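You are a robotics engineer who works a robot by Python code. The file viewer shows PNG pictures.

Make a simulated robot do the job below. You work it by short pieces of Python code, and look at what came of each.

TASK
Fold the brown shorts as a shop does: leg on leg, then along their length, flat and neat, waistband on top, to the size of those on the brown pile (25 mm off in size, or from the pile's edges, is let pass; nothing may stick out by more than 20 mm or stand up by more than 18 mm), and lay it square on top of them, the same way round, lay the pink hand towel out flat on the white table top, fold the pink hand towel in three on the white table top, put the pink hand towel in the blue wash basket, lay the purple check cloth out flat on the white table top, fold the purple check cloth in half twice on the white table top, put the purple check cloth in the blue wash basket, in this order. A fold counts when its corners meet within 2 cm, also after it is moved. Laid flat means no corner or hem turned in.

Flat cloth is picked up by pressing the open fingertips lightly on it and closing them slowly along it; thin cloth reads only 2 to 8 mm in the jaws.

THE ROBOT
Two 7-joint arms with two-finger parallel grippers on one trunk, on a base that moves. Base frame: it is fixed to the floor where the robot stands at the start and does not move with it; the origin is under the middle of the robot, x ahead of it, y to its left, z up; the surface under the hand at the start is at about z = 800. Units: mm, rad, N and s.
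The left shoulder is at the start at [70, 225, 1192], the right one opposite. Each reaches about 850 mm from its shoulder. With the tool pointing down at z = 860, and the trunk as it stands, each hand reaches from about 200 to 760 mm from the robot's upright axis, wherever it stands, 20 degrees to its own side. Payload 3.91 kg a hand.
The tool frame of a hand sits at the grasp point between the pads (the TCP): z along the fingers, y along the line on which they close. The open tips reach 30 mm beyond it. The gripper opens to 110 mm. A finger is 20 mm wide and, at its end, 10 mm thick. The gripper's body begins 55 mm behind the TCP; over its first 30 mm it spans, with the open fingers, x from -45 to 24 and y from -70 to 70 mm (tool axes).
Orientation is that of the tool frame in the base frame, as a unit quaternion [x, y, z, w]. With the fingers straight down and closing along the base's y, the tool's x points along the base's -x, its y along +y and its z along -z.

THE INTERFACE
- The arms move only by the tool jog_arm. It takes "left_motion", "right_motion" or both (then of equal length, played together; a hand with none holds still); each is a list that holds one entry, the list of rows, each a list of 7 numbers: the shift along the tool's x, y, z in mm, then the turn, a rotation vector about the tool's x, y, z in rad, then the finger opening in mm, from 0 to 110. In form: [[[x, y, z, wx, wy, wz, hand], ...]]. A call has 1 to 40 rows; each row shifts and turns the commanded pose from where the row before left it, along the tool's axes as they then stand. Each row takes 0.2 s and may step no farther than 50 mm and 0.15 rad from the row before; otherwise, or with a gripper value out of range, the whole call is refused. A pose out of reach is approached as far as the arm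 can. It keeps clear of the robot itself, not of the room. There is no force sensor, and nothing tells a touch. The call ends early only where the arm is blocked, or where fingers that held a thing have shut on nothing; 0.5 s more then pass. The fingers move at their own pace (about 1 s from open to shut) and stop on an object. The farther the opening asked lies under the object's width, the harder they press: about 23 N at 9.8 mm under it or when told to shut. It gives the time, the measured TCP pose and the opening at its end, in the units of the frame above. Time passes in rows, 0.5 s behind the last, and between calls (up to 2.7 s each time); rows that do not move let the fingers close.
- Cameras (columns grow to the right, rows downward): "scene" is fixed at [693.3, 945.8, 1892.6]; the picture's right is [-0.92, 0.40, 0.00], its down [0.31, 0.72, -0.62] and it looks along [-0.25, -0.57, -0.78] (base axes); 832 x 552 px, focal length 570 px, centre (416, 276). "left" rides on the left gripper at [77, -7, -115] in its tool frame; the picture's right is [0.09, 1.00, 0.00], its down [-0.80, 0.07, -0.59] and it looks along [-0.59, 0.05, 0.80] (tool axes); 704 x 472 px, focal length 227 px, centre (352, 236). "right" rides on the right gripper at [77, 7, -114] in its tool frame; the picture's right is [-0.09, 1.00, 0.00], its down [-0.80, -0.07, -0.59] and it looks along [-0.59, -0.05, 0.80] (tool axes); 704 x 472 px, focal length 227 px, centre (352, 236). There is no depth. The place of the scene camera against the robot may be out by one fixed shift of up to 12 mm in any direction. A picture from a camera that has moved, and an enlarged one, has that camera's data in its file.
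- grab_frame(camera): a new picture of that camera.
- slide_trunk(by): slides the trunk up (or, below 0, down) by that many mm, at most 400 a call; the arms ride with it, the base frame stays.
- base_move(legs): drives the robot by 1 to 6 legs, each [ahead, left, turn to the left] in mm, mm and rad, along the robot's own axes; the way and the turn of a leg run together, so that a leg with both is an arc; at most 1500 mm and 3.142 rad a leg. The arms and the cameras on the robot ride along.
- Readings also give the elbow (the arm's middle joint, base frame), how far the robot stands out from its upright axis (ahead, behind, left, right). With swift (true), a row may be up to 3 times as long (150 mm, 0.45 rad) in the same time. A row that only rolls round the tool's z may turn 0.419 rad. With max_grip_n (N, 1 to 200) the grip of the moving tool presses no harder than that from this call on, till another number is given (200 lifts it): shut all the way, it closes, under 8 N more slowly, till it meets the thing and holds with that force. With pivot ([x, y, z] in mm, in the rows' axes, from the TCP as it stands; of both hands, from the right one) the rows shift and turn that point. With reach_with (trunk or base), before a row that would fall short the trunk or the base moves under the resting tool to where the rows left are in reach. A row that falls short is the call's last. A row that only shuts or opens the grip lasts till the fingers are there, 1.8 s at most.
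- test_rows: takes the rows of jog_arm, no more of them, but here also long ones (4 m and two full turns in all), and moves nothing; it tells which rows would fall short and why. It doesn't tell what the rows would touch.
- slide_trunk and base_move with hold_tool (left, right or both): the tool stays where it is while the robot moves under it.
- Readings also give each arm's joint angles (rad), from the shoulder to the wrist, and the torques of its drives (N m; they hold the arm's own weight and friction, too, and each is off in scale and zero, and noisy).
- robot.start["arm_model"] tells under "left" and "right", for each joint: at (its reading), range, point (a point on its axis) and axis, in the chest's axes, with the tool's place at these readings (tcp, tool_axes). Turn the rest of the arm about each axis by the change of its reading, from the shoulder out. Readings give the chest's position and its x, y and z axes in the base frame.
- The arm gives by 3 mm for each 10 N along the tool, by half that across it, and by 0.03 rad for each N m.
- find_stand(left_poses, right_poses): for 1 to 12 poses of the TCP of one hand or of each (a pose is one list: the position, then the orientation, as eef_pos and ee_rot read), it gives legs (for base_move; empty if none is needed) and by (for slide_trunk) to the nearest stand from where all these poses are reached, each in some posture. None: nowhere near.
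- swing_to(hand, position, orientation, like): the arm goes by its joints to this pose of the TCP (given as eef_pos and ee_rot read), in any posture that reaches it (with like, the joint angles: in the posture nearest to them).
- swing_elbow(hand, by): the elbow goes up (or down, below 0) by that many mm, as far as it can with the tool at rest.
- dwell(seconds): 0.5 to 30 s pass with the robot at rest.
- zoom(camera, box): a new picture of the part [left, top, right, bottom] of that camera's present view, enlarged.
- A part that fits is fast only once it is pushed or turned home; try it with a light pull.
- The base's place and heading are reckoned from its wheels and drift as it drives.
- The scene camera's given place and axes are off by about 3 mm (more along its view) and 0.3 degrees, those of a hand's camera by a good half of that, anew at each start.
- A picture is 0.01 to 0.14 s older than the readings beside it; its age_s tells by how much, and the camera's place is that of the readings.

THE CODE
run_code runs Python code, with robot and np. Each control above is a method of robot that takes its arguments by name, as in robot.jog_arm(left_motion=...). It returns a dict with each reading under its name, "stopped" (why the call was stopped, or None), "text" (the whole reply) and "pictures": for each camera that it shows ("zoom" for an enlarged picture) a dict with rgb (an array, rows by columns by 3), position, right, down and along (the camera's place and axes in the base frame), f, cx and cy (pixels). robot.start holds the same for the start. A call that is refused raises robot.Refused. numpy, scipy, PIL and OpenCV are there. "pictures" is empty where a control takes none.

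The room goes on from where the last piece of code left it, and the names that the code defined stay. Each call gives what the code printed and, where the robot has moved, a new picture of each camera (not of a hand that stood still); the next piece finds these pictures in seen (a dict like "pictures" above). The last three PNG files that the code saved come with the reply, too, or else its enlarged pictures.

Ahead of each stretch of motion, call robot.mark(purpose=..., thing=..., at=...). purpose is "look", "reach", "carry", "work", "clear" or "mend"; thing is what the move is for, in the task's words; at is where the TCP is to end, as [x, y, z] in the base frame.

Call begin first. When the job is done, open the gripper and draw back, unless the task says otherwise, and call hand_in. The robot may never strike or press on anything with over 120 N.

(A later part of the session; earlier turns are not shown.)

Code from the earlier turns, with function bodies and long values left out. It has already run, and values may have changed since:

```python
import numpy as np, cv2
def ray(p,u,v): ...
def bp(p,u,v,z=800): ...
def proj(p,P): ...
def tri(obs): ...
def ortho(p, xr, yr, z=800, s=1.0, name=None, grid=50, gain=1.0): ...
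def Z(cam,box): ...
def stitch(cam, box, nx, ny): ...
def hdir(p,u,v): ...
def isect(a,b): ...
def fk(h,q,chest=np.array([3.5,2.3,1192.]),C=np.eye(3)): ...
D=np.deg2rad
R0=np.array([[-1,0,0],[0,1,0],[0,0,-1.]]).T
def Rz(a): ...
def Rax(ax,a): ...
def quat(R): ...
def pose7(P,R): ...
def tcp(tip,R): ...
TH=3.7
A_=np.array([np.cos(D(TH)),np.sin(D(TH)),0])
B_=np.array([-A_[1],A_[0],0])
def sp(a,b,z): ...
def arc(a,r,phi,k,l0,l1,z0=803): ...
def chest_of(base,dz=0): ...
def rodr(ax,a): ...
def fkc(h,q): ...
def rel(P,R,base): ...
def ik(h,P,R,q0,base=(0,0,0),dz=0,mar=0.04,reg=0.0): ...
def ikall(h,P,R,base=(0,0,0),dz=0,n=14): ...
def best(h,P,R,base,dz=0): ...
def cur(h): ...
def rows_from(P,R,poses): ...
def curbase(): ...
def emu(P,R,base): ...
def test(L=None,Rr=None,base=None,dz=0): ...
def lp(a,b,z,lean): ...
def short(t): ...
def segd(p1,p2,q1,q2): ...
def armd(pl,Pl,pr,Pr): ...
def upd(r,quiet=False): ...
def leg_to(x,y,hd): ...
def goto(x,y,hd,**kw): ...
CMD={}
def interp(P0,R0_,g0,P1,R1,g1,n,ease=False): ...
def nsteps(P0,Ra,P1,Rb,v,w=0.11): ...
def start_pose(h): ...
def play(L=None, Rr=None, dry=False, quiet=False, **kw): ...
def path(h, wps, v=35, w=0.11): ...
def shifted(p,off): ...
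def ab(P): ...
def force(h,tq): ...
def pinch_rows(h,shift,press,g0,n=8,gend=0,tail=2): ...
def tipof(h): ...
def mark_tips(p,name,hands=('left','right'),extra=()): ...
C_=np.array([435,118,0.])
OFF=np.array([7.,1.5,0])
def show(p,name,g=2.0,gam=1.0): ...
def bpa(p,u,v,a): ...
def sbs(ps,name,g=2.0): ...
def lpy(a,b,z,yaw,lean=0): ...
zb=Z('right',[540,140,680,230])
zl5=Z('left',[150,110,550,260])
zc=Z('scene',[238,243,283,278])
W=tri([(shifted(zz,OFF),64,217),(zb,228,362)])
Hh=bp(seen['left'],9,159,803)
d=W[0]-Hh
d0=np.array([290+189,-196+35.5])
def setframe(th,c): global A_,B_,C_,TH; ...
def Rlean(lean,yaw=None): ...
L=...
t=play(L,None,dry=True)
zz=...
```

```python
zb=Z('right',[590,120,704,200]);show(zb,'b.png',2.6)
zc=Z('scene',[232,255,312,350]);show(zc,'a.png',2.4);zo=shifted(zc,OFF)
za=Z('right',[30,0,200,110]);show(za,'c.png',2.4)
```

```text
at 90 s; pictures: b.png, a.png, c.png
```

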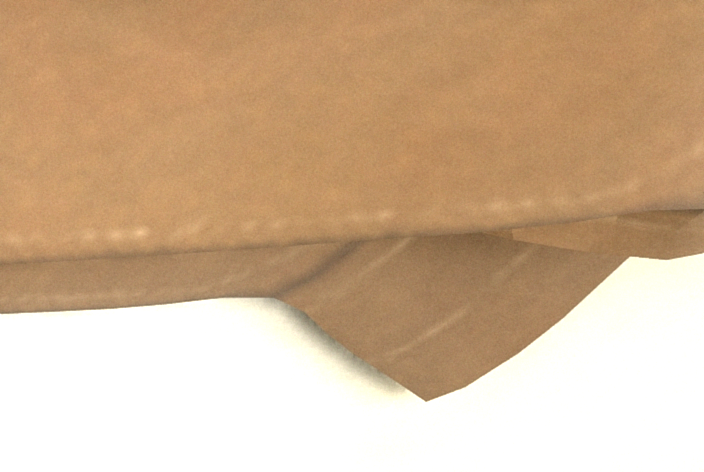

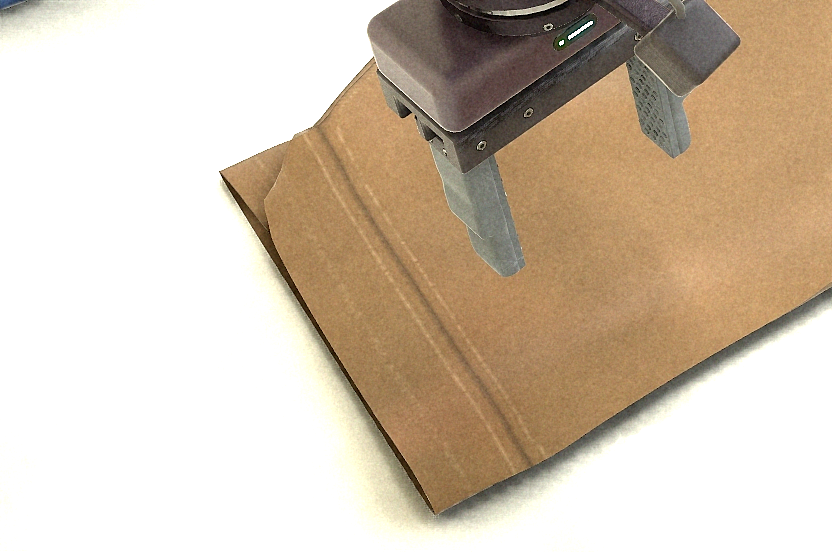

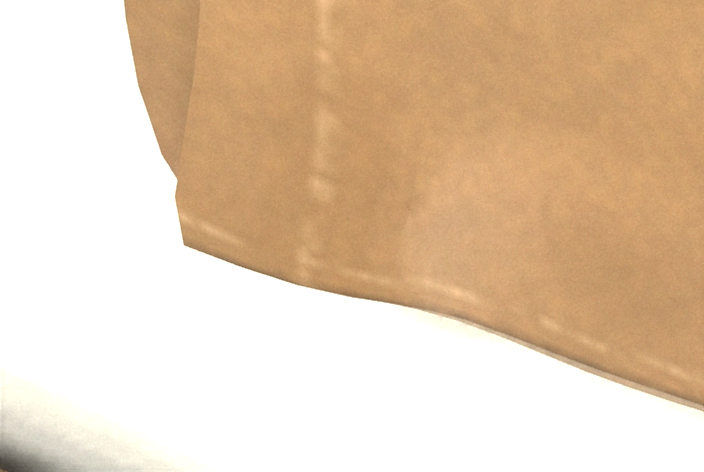

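```python
W=tri([(zo,220,172),(zb,427,401)]);print('lower corner',W)
print('lower band end',bp(zb,280,298,804))
print('top band end',tri([(zo,315,127),(zb,704,209)]))
print('flap seam',bp(zb,513,240,809),bp(zb,580,250,809), 'fold corner',bp(zo,436,515,808))
for z in (815,820,825,830): print(z,bp(zo,315,127,z),bp(zo,295,133,z),bp(zo,264,205,z))
```

```text
lower corner (array([758.46,   2.75, 804.82]), [np.float64(0.6), np.float64(0.6)])
lower band end [719.37  -4.39 804.  ]
top band end (array([715.87,  19.15, 832.12]), [np.float64(1.1), np.float64(1.1)])
flap seam [730.34  16.85 809.  ] [740.13  22.24 809.  ] fold corner [719.09 203.19 808.  ]
815 [716.84   3.03 815.  ] [725.22   2.87 815.  ] [745.54  35.03 815.  ]
820 [716.76   7.41 820.  ] [725.1    7.26 820.  ] [745.33  39.26 820.  ]
825 [716.69  11.79 825.  ] [724.99  11.64 825.  ] [745.12  43.49 825.  ]
830 [716.61  16.17 830.  ] [724.87  16.02 830.  ] [744.91  47.73 830.  ]
at 90 s; pictures: none, as the robot has not moved
```

```python
def wp(x,y,z,R): return tcp([x,y,z],R),R
Ry=CMD['left'][1]
inw=np.array([np.cos(D(140)),np.sin(D(140)),0]);c0=np.array([727.,26,0])
def wq(d,z): p=c0+inw*d;return wp(p[0],p[1],z,Ry)
L=path('left',[(*wq(0,856),0,5),(*wq(0,833),0,3),(*wq(1,829),0,1),(*wq(7,825),0,2),(*wq(13,819),0,2)])
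t=play(L,None,dry=True);print(t,len(L))
if t.startswith('every'):
    robot.mark(purpose='mend',thing='brown shorts',at=[float(v) for v in L[-1][0]])
    r=play(L,None)
    CMD['left']=L[-1][:2]
    zb=Z('right',[590,120,704,200]);show(zb,'b.png',2.6)
    zc=Z('scene',[225,255,285,315]);show(zc,'a.png',2.4)
```

```text
every row is in reach 13
t 93.6 stopped: None base [ 46.2   4.1 -25.4] chest z 1192.4
  left tip [716.5  34.9 818.9] g 0.0 elb [505.0, 216.0, 1206.0] q [1.662, 0.627, -2.056, 1.103, -1.211, 0.26, 1.335]
  right tip [ 513.8 -157.8  862. ] g 59.8 elb [289.0, -303.0, 1291.0] q [1.951, -0.115, -2.22, 1.401, -0.937, 0.478, -2.759]
    left err [-0.3  0.6 -0.1] [-0.2  0.4 -0.2]
at 94 s; pictures: scene, left, b.png, a.png
```

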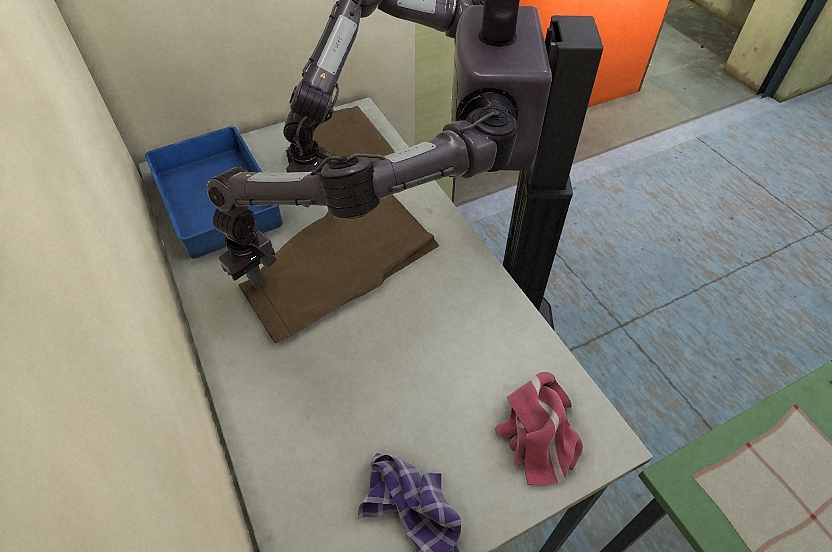

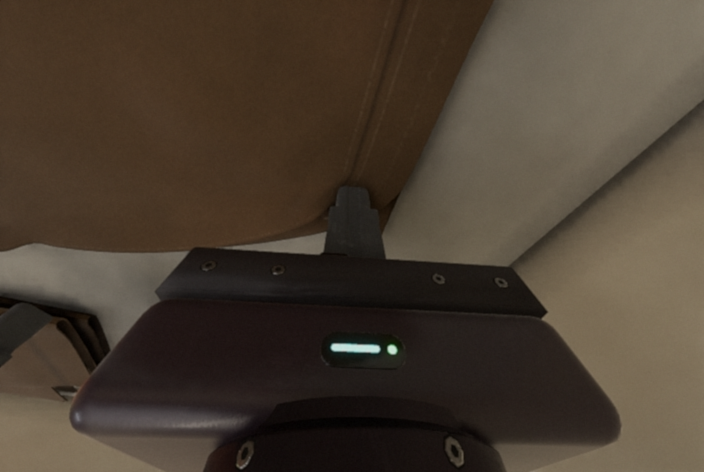

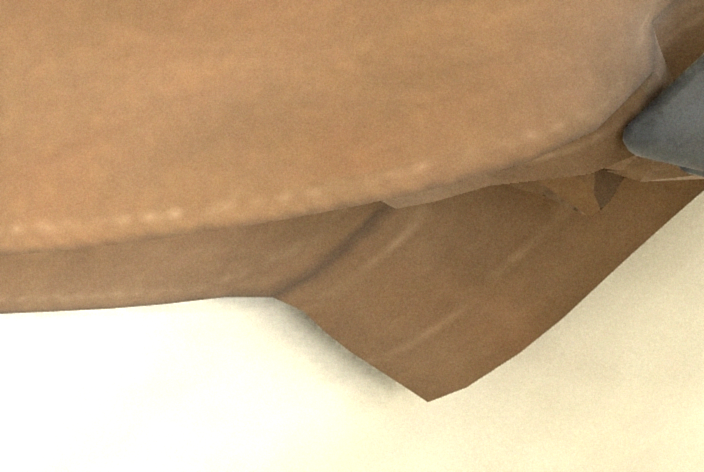

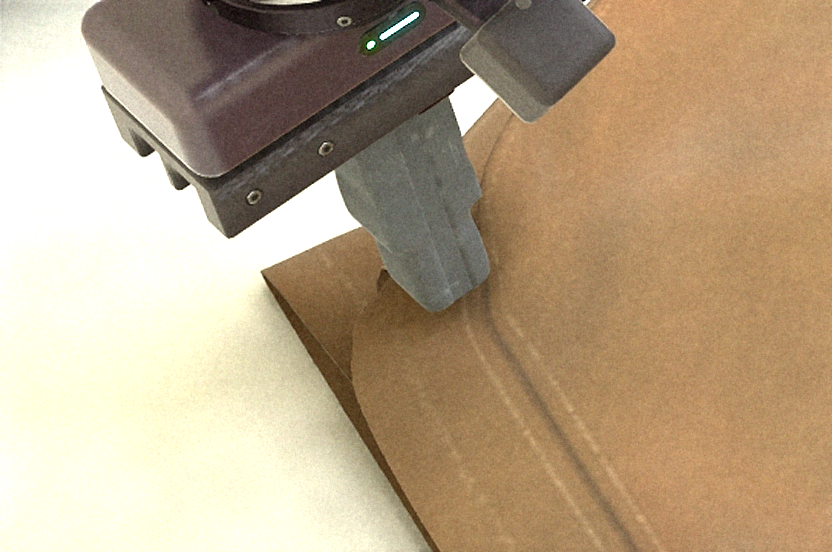

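```python
zo=shifted(zc,OFF)
for z in (806,809,812): print(z,bp(zb,592,213,z),bp(zb,395,207,z),bp(zb,510,184,z),bp(zb,640,180,z))
for z in (808,815,820): print(z,bp(zo,383,271,z),bp(zo,377,292,z),bp(zo,360,320,z),bp(zo,352,370,z))
print(proj(zb,tipof('left')),proj(zb,[727,26,807]),proj(zb,[717,35,807]))
zb2=Z('right',[660,130,704,175]);show(zb2,'b.png',3.2)
zl6=Z('left',[300,160,420,260]);show(zl6,'c.png',3.0)
zc2=Z('scene',[238,272,268,297]);show(zc2,'a.png',3.0)
```

```text
806 [738.64  26.56 806.  ] [714.26   9.69 806.  ] [723.67  20.71 806.  ] [738.11  32.05 806.  ]
809 [734.61  24.74 809.  ] [710.59   8.12 809.  ] [719.86  18.98 809.  ] [734.09  30.15 809.  ]
812 [730.58  22.92 812.  ] [706.93   6.55 812.  ] [716.05  17.24 812.  ] [730.07  28.24 812.  ]
808 [729.54  16.95 808.  ] [732.59  23.19 808.  ] [738.76  30.52 808.  ] [744.37  45.76 808.  ]
815 [729.35  22.95 815.  ] [732.38  29.15 815.  ] [738.51  36.44 815.  ] [744.09  51.57 815.  ]
820 [729.22  27.24 820.  ] [732.23  33.41 820.  ] [738.34  40.67 820.  ] [743.88  55.73 820.  ]
[741.79  89.95] [571.44 169.81] [634.17  71.28]
at 94 s; pictures: b.png, c.png, a.png
```

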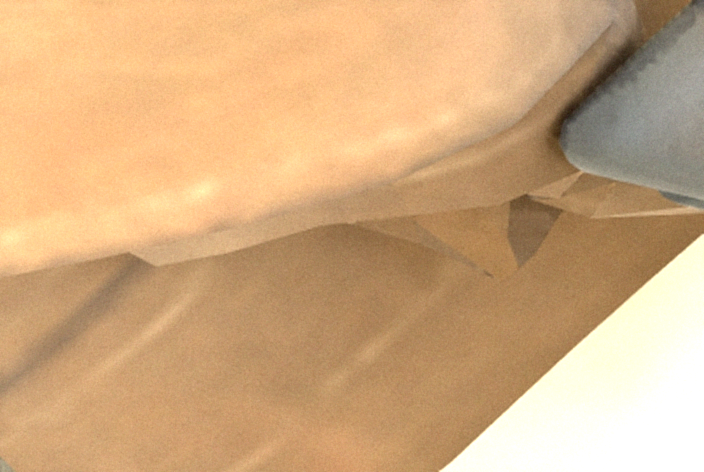

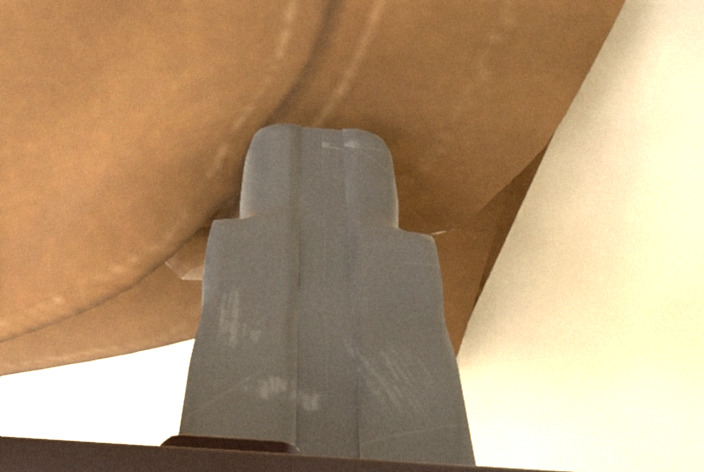

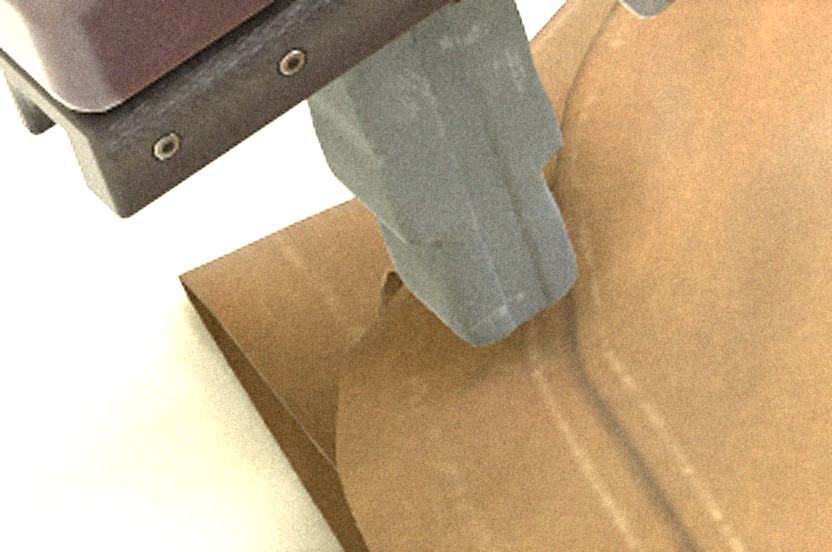

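```python
L=path('left',[(*wq(19,812),0,2),(*wq(23,804),0,3)])
robot.mark(purpose='mend',thing='brown shorts',at=[float(v) for v in L[-1][0]])
r=play(L,None);CMD['left']=L[-1][:2]
zb=Z('right',[620,100,704,180]);show(zb,'b.png',3.0)
zc=Z('scene',[235,268,275,303]);show(zc,'a.png',2.8)
```

```text
t 94.9 stopped: None base [ 46.2   4.1 -25.4] chest z 1193.2
  left tip [709.6  40.2 806.4] g 0.0 elb [504.0, 223.0, 1204.0] q [1.655, 0.653, -2.079, 1.152, -1.168, 0.241, 1.365]
  right tip [ 513.4 -158.   862.1] g 59.8 elb [289.0, -303.0, 1291.0] q [1.95, -0.117, -2.222, 1.398, -0.937, 0.478, -2.759]
    left err [ 0.2 -0.6  2.4] [-0.1 -0.1 -0.2]
at 95 s; pictures: scene, left, b.png, a.png
```

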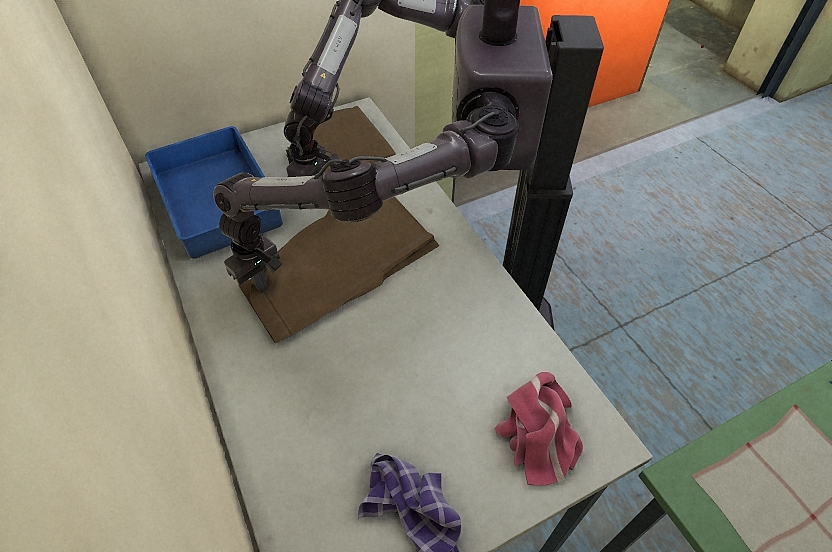

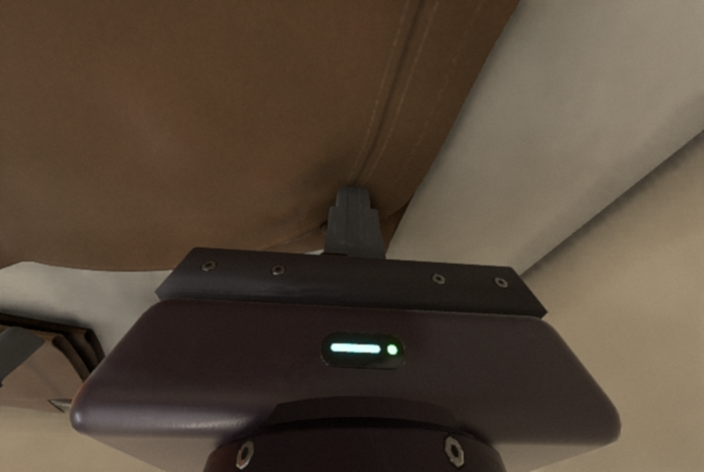

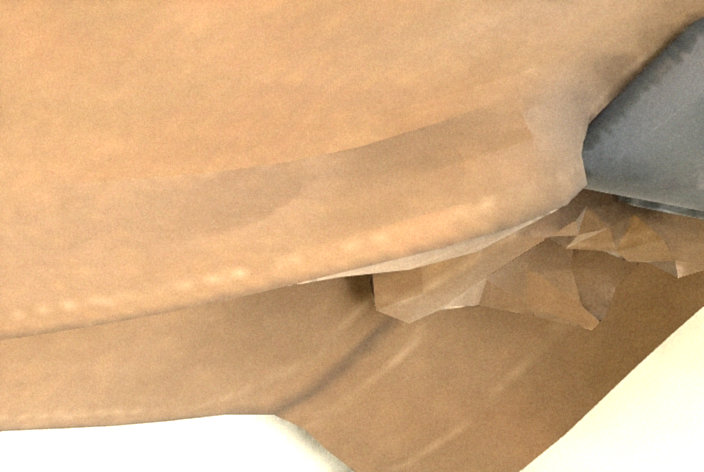

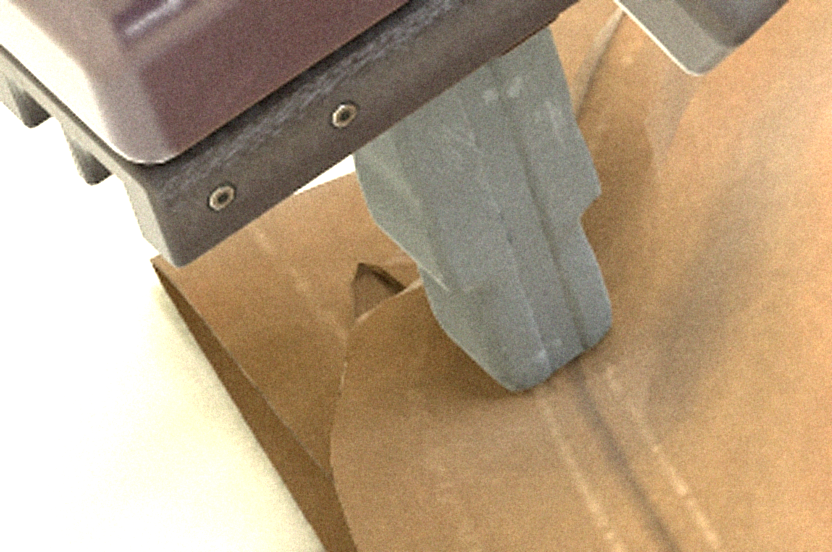

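```python
Rd=Rz(-40-90)@R0
print(Rd.round(2))
L=path('left',[(*wq(23,835),0,2),(*wp(712,40,858,Rd),44,8)])
t=play(L,None,dry=True);print(t,len(L))
if t.startswith('every'):
    robot.mark(purpose='mend',thing='brown shorts',at=[float(v) for v in L[-1][0]])
    r=play(L,None);CMD['left']=L[-1][:2]
    zb=Z('right',[620,100,704,180]);show(zb,'b.png',3.0)
    zc=Z('scene',[235,268,275,303]);show(zc,'a.png',2.8)
    zl6=Z('left',[280,90,460,230]);show(zl6,'c.png',2.4)
```

```text
[[ 0.64  0.77  0.  ]
 [ 0.77 -0.64  0.  ]
 [ 0.    0.   -1.  ]]
every row is in reach 10
t 97.4 stopped: None base [ 46.2   4.1 -25.4] chest z 1191.3
  left tip [711.3  40.2 857.4] g 44.3 elb [499.0, 224.0, 1246.0] q [1.84, 0.642, -2.218, 1.232, -1.175, 0.353, 0.328]
  right tip [ 513.7 -157.8  862. ] g 59.8 elb [288.0, -303.0, 1291.0] q [1.953, -0.115, -2.22, 1.401, -0.939, 0.48, -2.759]
    left err [-0.8  0.1 -0.6] [ 0.2 -0.2 -0.5]
at 97 s; pictures: scene, left, b.png, a.png, c.png
```

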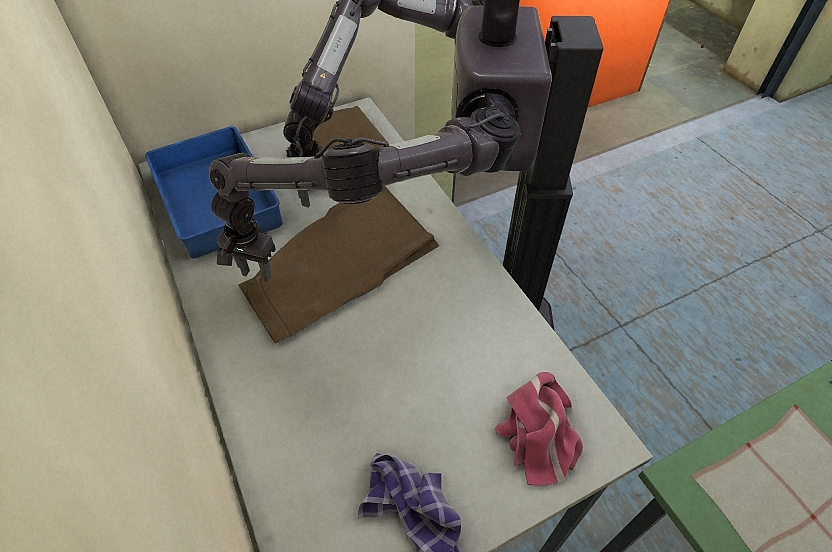

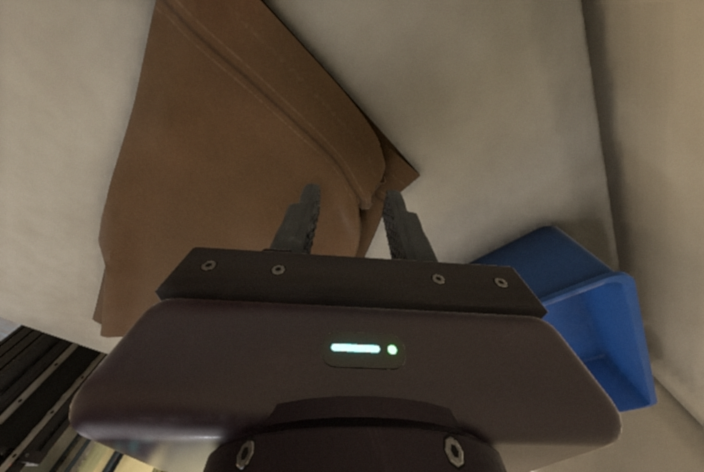

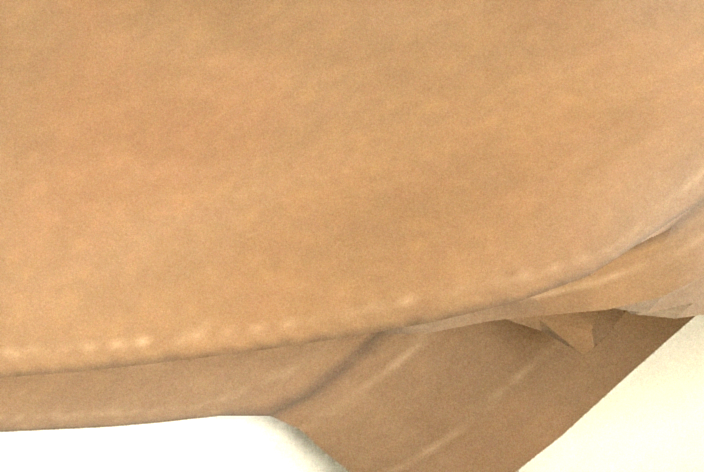

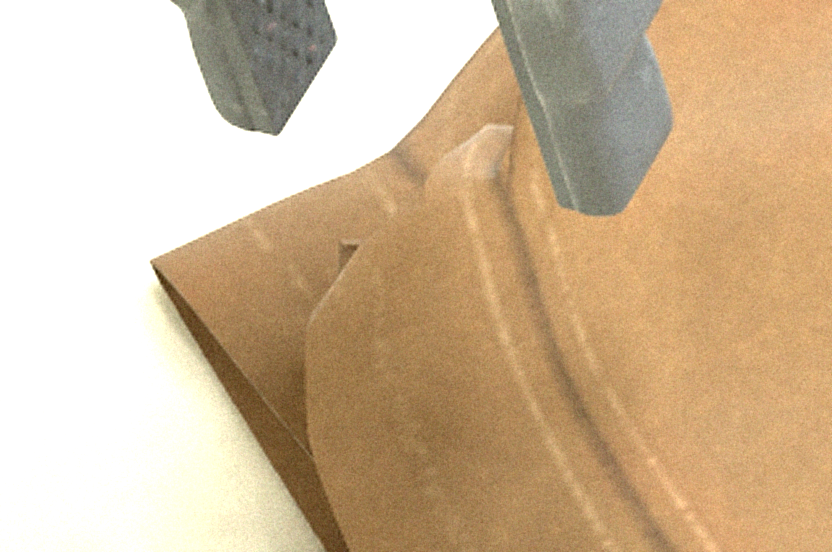

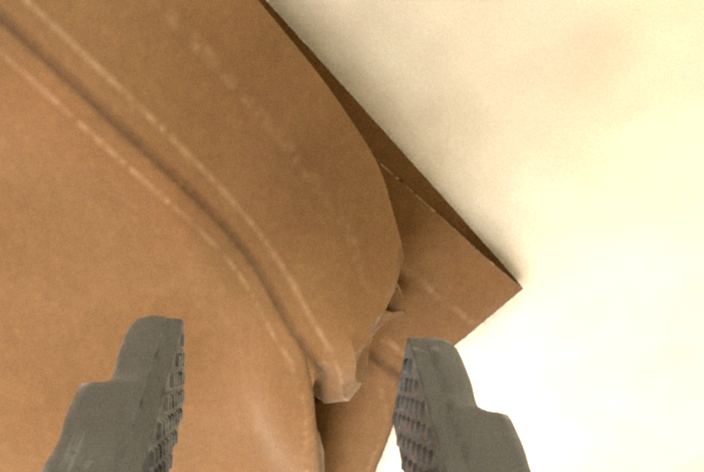

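```python
zo=shifted(zc,OFF)
print('lower corner',tri([(zo,151,262),(zl6,522,288)]))
print('tip',tri([(zo,342,241),(zl6,402,311),(zb,585,352)]))
print('edge a',tri([(zo,310,318),(zl6,402,252)]))
print('edge b',tri([(zo,425,190),(zl6,357,365)]))
print('edge c',tri([(zo,487,126),(zl6,350,400)]))
print('band end',tri([(zo,500,178),(zl6,315,375)]))
print('seam pt',tri([(zo,537,190),(zl6,290,360)]))
```

```text
lower corner (array([759.38,   6.84, 810.33]), [np.float64(0.7), np.float64(0.7)])
tip (array([731.14,  20.12, 814.63]), [np.float64(1.6), np.float64(1.4), np.float64(0.6)])
edge a (array([739.4 ,  37.23, 821.9 ]), [np.float64(0.9), np.float64(0.9)])
edge b (array([716.27,  19.3 , 822.32]), [np.float64(0.8), np.float64(0.8)])
edge c (array([706.08,   7.44, 816.68]), [np.float64(1.0), np.float64(1.0)])
band end (array([705.75,  23.85, 824.47]), [np.float64(0.2), np.float64(0.2)])
seam pt (array([702.2 ,  30.85, 826.02]), [np.float64(1.1), np.float64(1.1)])
at 97 s; pictures: none, as the robot has not moved
```

```python
out=np.array([np.cos(D(-40)),np.sin(D(-40)),0]);c1=np.array([718.,34,0])
def wd(d,z): p=c1+out*d;return wp(p[0],p[1],z,Rd)
L=path('left',[(*wd(5,828),26,3),(*wd(0,812),26,3),(*wd(0,803),26,2),(*wd(0,803),26,1),(*wd(14,803),54,7),(*wd(14,803),54,1)])
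robot.mark(purpose='mend',thing='brown shorts',at=[float(v) for v in L[-1][0]])
r=play(L,None);CMD['left']=L[-1][:2]
zb=Z('right',[620,110,704,200]);show(zb,'b.png',3.0)
zc=Z('scene',[230,268,275,303]);show(zc,'a.png',2.8)
zl6=Z('left',[270,130,450,250]);show(zl6,'c.png',2.6)
```

```text
t 101.3 stopped: None base [ 46.2   4.1 -25.4] chest z 1191.0
  left tip [727.8  25.9 805.4] g 54.0 elb [507.0, 190.0, 1206.0] q [1.672, 0.536, -2.178, 1.018, -1.131, 0.351, 0.274]
  right tip [ 513.5 -157.8  861.9] g 59.8 elb [288.0, -302.0, 1290.0] q [1.953, -0.117, -2.22, 1.4, -0.939, 0.482, -2.761]
    left err [-0.8  0.7  2.4] [ 0.3  0.1 -0.3]
at 101 s; pictures: scene, left, b.png, a.png, c.png
```

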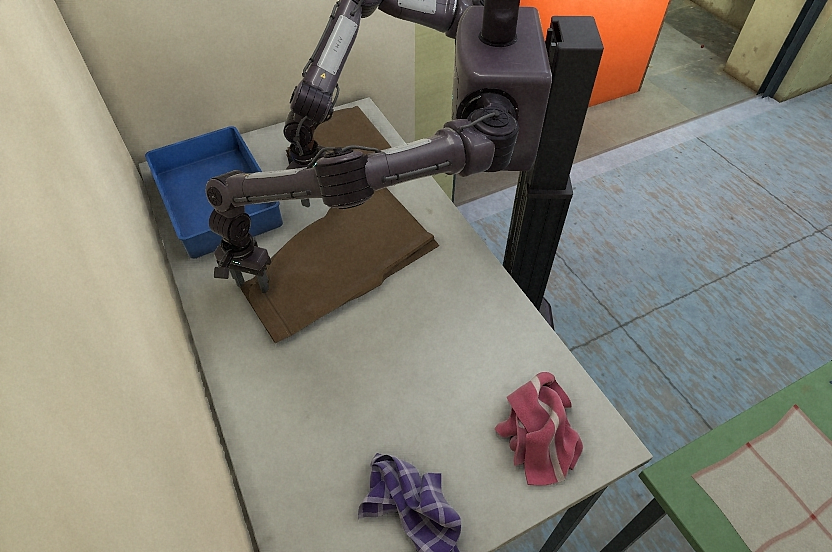

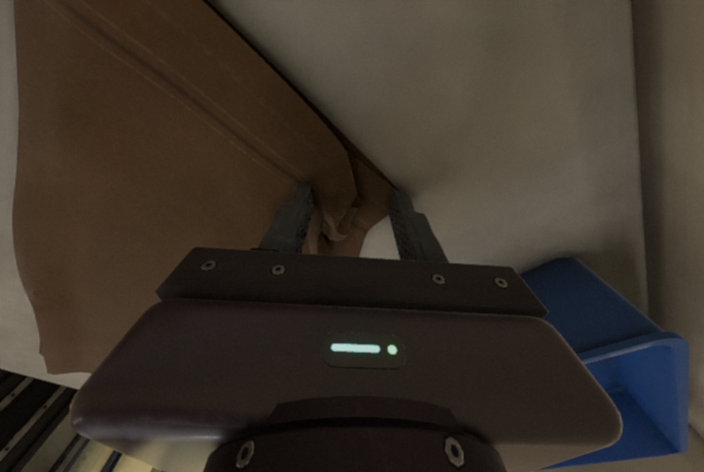

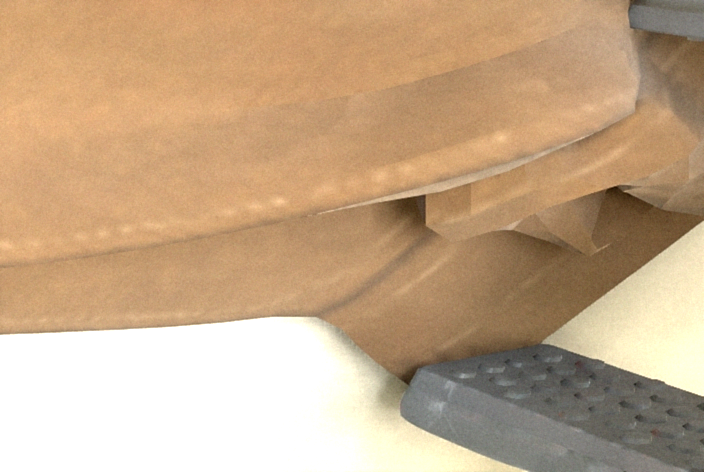

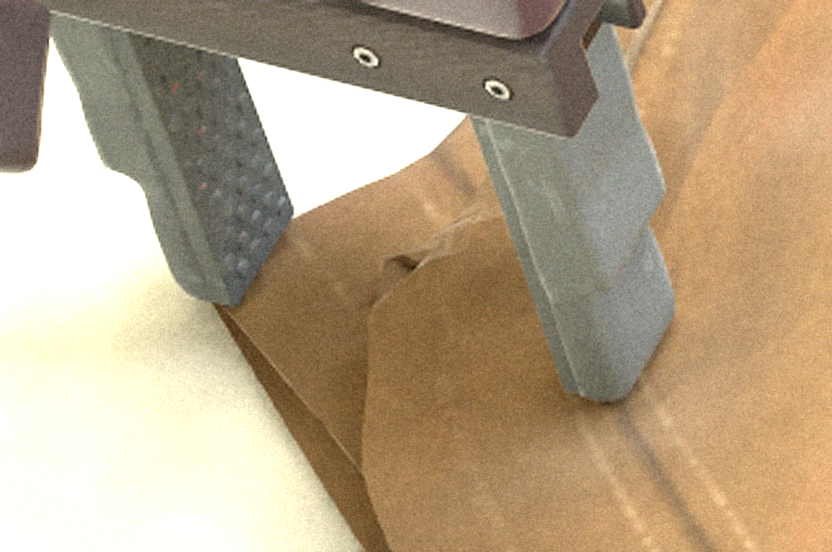

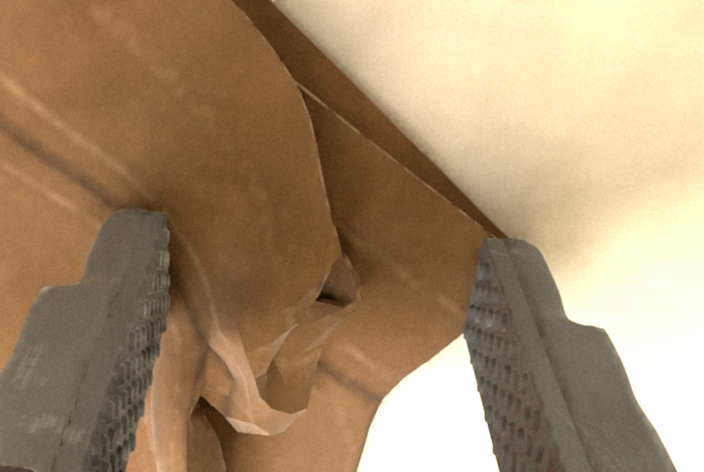

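```python
zl6=Z('left',[305,160,385,250]);show(zl6,'c.png',3.6)
zb=Z('right',[655,115,704,170]);show(zb,'b.png',3.2)
zc=Z('scene',[243,273,268,298]);show(zc,'a.png',3.2)
```

```text
at 101 s; pictures: c.png, b.png, a.png
```

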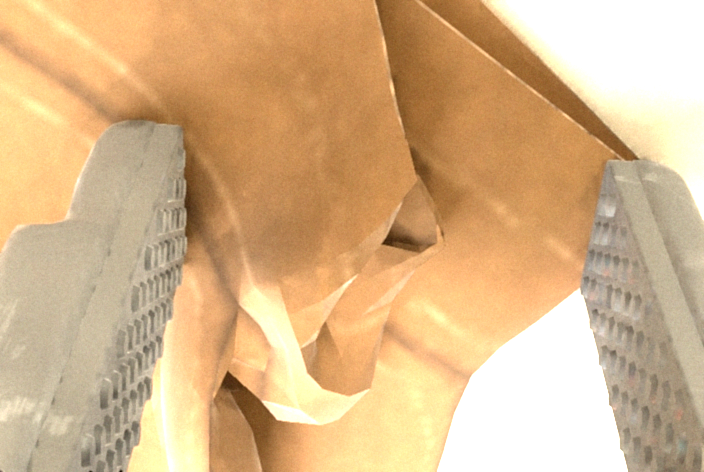

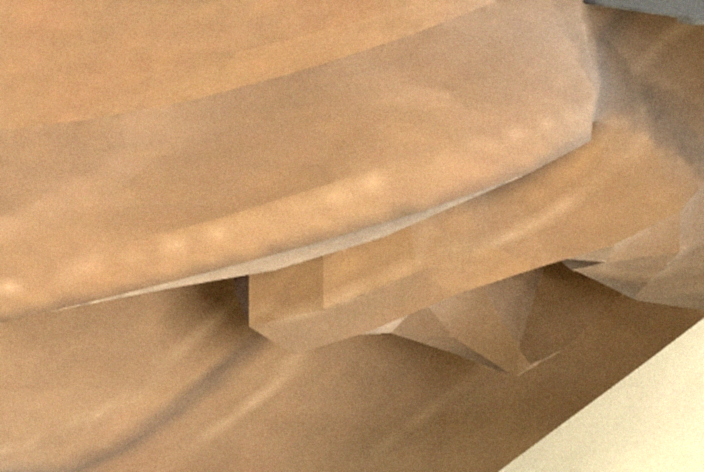

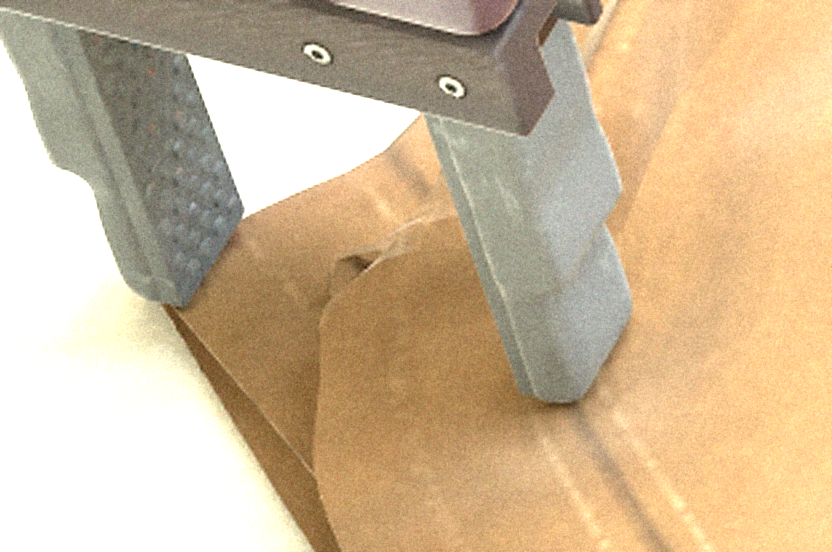

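```python
setframe(11.5,(435.2,137.2))
Rr=path('right',[(*lp(18,-258,830,0),56,7),(*lp(18,-258,801.5,0),56,5)])
L=path('left',[(*wd(14,838),54,3),(*wp(733,21,845,Rd),0,9)])
t=play(L,Rr,dry=True);print(t,len(L),len(Rr))
if t.startswith('every'):
    robot.mark(purpose='mend',thing='brown shorts',at=[float(v) for v in L[-1][0]])
    r=play(L,Rr);CMD['left']=L[-1][:2];CMD['right']=Rr[-1][:2]
    zc=Z('scene',[235,268,275,303]);show(zc,'a.png',2.8)
    zl6=Z('left',[290,120,430,240]);show(zl6,'c.png',2.6)
```

```text
every row is in reach 12 12
t 104.5 stopped: None base [ 46.2   4.1 -25.4] chest z 1191.0
  left tip [731.8  22.4 844.7] g 0.0 elb [506.0, 192.0, 1225.0] q [1.74, 0.541, -2.162, 1.025, -1.203, 0.384, 0.251]
  right tip [ 506.  -112.   803.9] g 55.1 elb [307.0, -282.0, 1233.0] q [1.752, -0.204, -2.155, 1.286, -1.012, 0.335, -2.25]
    left err [-1.   1.4 -0.3] [-0.   0.4 -0.3]
    right err [1.8 0.  2.4] [-0.   0.2 -0.1]
at 105 s; pictures: scene, right, left, a.png, c.png
```

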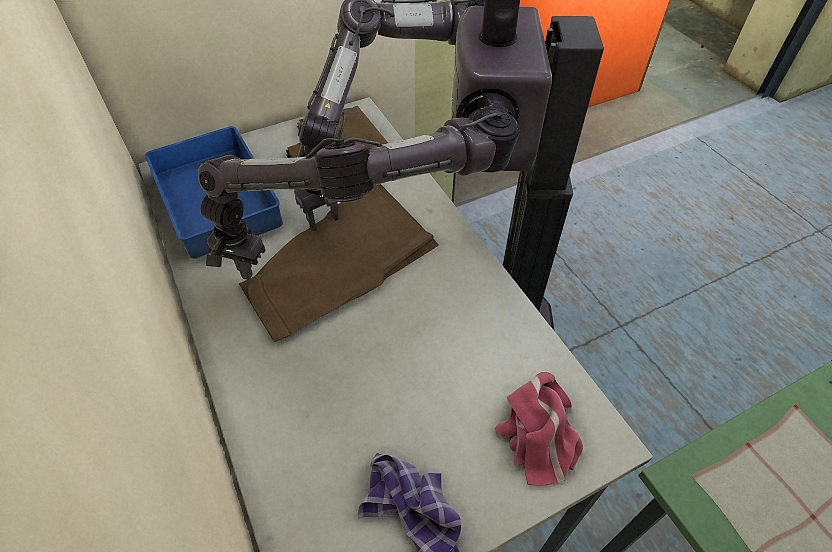

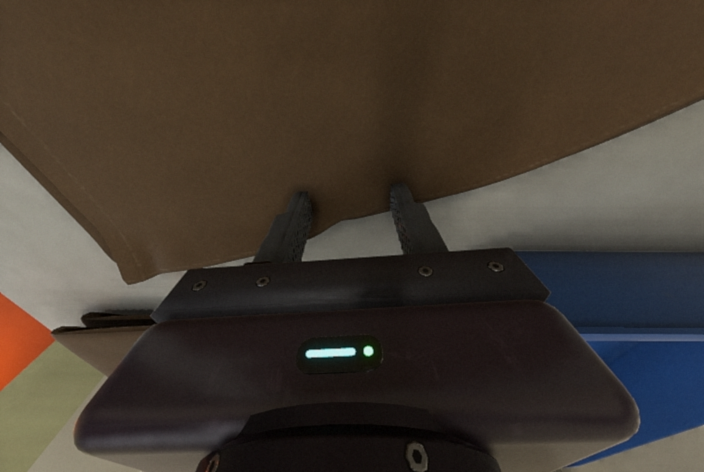

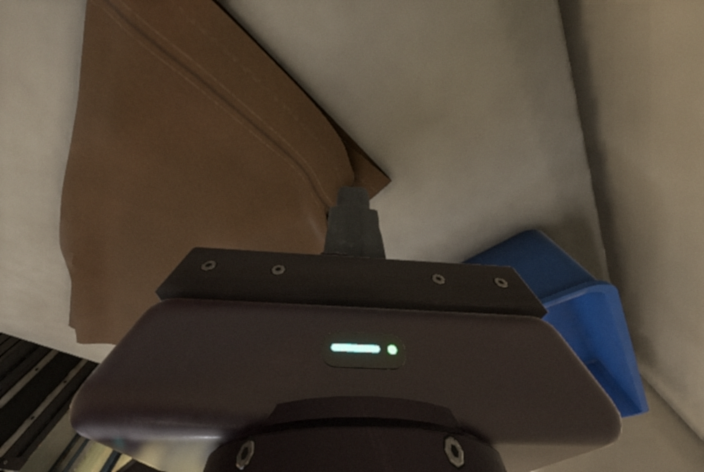

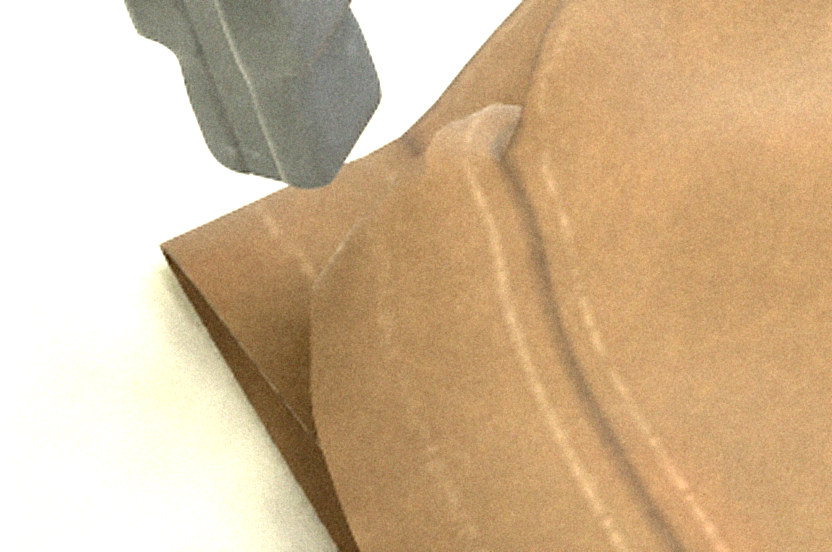

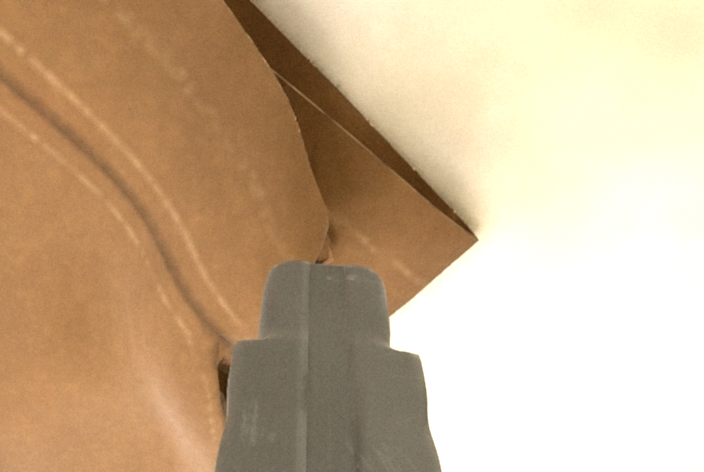

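```python
side=np.cross([0,0,1],out)
Rt=Rax(side,5)@Rd
print((Rt[:,1]*np.sign(Rt[:,1]@out)))
c1=np.array([716.,32,0])
def wt(d,z): p=c1+out*d;return wp(p[0],p[1],z,Rt)
L=path('left',[(*wt(7,836),38,3),(*wt(6,828),36,1),(*wt(4,813),36,3),(*wt(4,813),36,1)])
robot.mark(purpose='mend',thing='brown shorts',at=[float(v) for v in L[-1][0]])
r=play(L,None);CMD['left']=L[-1][:2]
zc=Z('scene',[235,268,275,303]);show(zc,'a.png',2.8)
zl6=Z('left',[295,150,415,250]);show(zl6,'c.png',3.2)
```

```text
[ 0.76 -0.64 -0.09]
t 106.3 stopped: None base [ 46.2   4.1 -25.4] chest z 1191.0
  left tip [718.   30.5 813.6] g 35.3 elb [507.0, 171.0, 1207.0] q [1.67, 0.475, -2.194, 0.937, -1.23, 0.422, 0.227]
  right tip [ 506. -112.  804.] g 55.4 elb [307.0, -282.0, 1233.0] q [1.754, -0.204, -2.155, 1.286, -1.012, 0.335, -2.25]
    left err [-1.   1.   0.6] [ 0.1  0.1 -0.3]
at 106 s; pictures: scene, left, a.png, c.png
```

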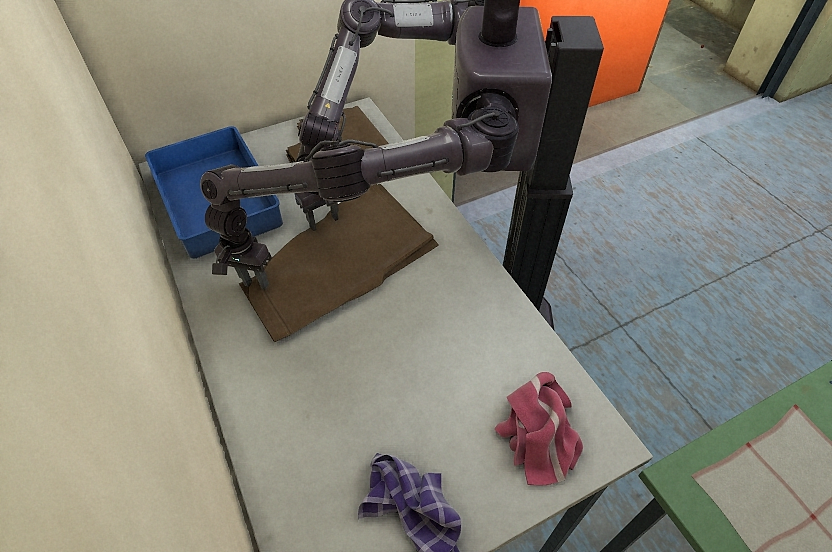

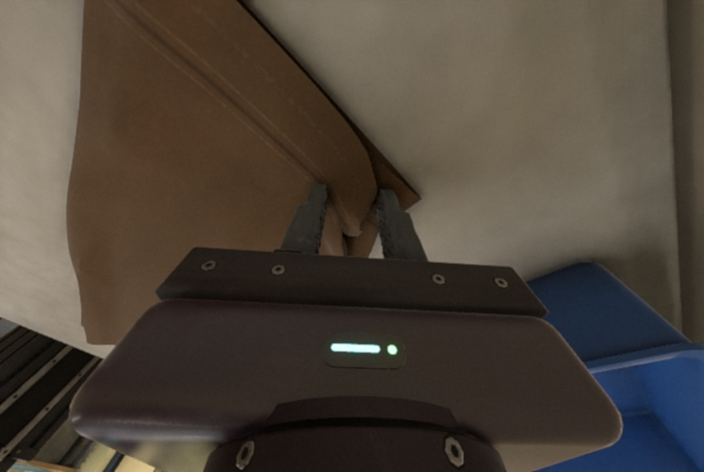

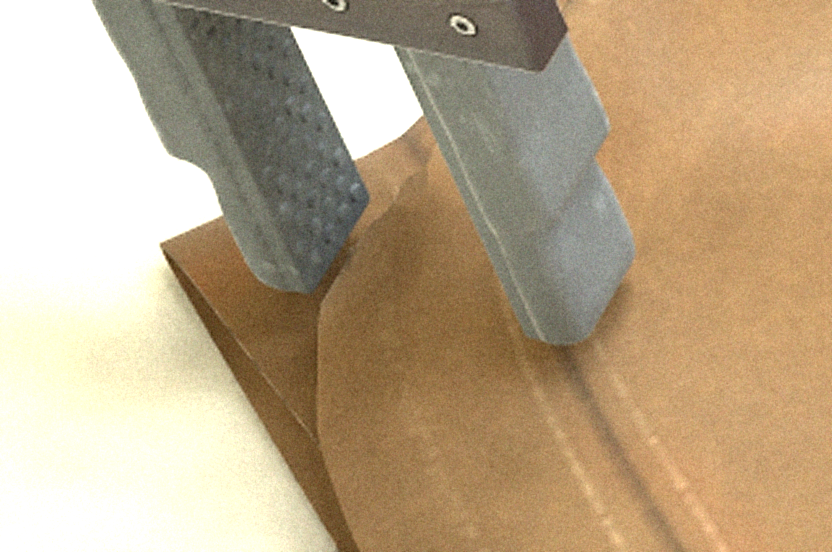

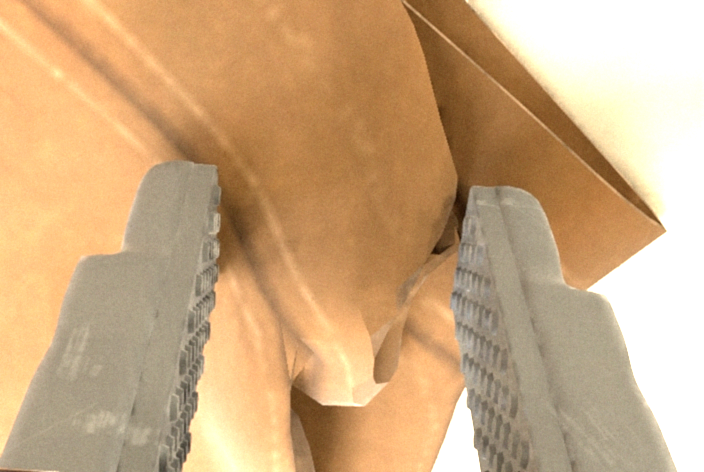

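```python
def wi(s_in,z_in,tilt,g):
    # pose from the inner finger's pad edge
    R=Rax(side,tilt)@Rd; y=R[:,1]*np.sign(R[:,1]@out)
    p=c1+out*s_in+np.array([0,0,z_in])+y*g/2
    return tcp(p,R),R,g
L=path('left',[wi(-12,832,0,34)+(2,),wi(0,830,-15,24)+(3,),wi(-3,818,-15,24)+(2,),wi(-8,806.5,-15,24)+(3,),wi(-8,806.5,-15,24)+(1,)])
robot.mark(purpose='mend',thing='brown shorts',at=[float(v) for v in L[-1][0]])
r=play(L,None);CMD['left']=L[-1][:2]
zc=Z('scene',[235,268,275,303]);show(zc,'a.png',2.8)
zl6=Z('left',[295,150,415,250]);show(zl6,'c.png',3.2)
```

```text
t 108.6 stopped: None base [ 46.2   4.1 -25.4] chest z 1192.6
  left tip [718.1  30.4 811.5] g 24.1 elb [488.0, 284.0, 1210.0] q [1.702, 0.86, -2.101, 1.442, -0.902, 0.051, 0.351]
  right tip [ 505.9 -112.   804. ] g 55.4 elb [307.0, -282.0, 1233.0] q [1.749, -0.204, -2.157, 1.285, -1.011, 0.333, -2.251]
    left err [-0.5  0.8  1.9] [-0.1  0.2 -0.3]
at 109 s; pictures: scene, left, a.png, c.png
```

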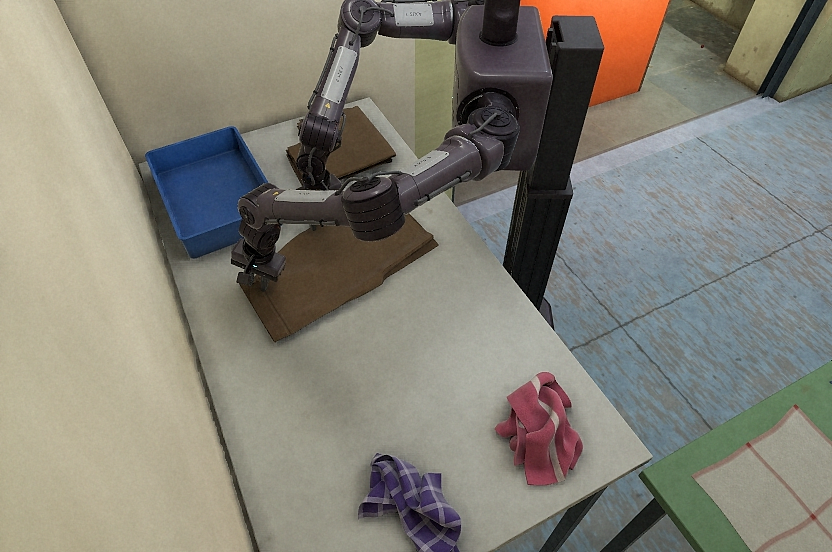

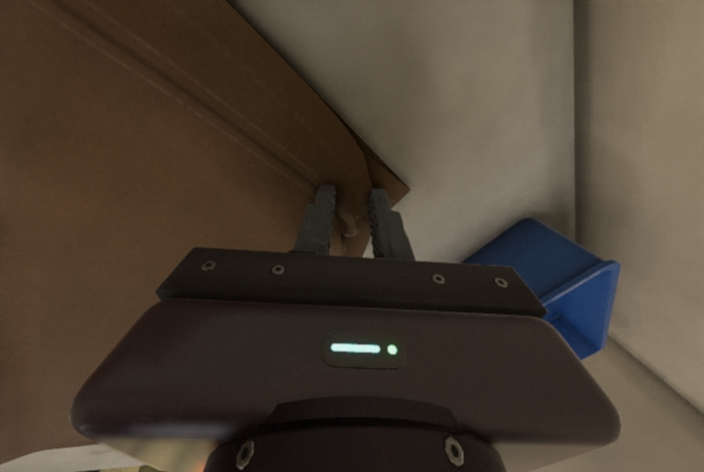

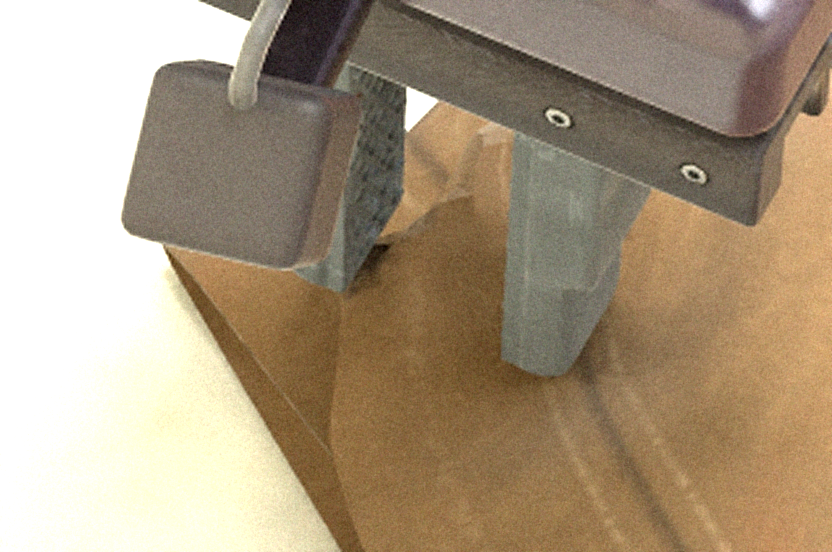

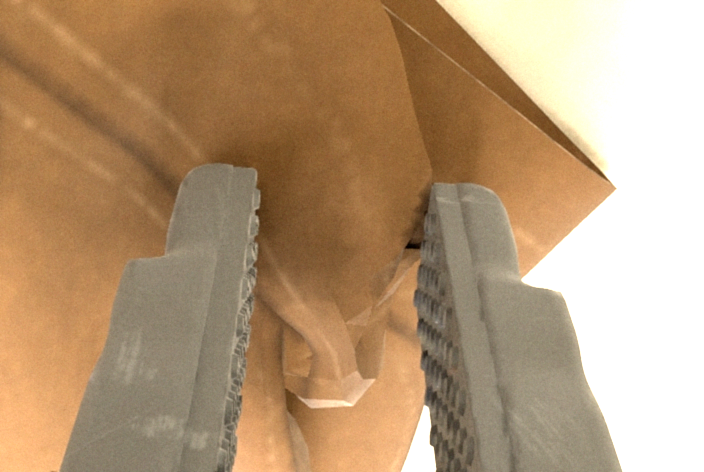

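```python
def wo(s_out,z_out,tilt,g,lat=0):
    R=Rax(side,tilt)@Rd; y=R[:,1]*np.sign(R[:,1]@out)
    p=c1+out*s_out+side*lat+np.array([0,0,z_out])-y*g/2
    return tcp(p,R),R,g
L=path('left',[wo(10,812.5,-15,18)+(3,),wo(10,806.5,-2,18)+(3,),wo(10,803,8,18)+(3,),wo(10,803,8,18)+(1,),wo(37,802.5,8,18,4)+(8,),wo(37,802.5,8,18,4)+(1,)])
robot.mark(purpose='mend',thing='brown shorts',at=[float(v) for v in L[-1][0]])
r=play(L,None);CMD['left']=L[-1][:2]
zc=Z('scene',[230,263,280,308]);show(zc,'a.png',2.8)
zl6=Z('left',[270,140,430,270]);show(zl6,'c.png',3.2)
```

```text
t 114.7 stopped: None base [ 46.2   4.1 -25.4] chest z 1191.4
  left tip [739.6  17.6 805.8] g 18.0 elb [494.0, 91.0, 1171.0] q [1.552, 0.192, -2.436, 0.471, -1.253, 0.759, 0.098]
  right tip [ 506. -112.  804.] g 55.4 elb [307.0, -282.0, 1233.0] q [1.751, -0.206, -2.157, 1.283, -1.012, 0.335, -2.251]
    left err [-0.3  0.5  2. ] [ 0.2  0.4 -0.2]
at 115 s; pictures: scene, left, a.png, c.png
```

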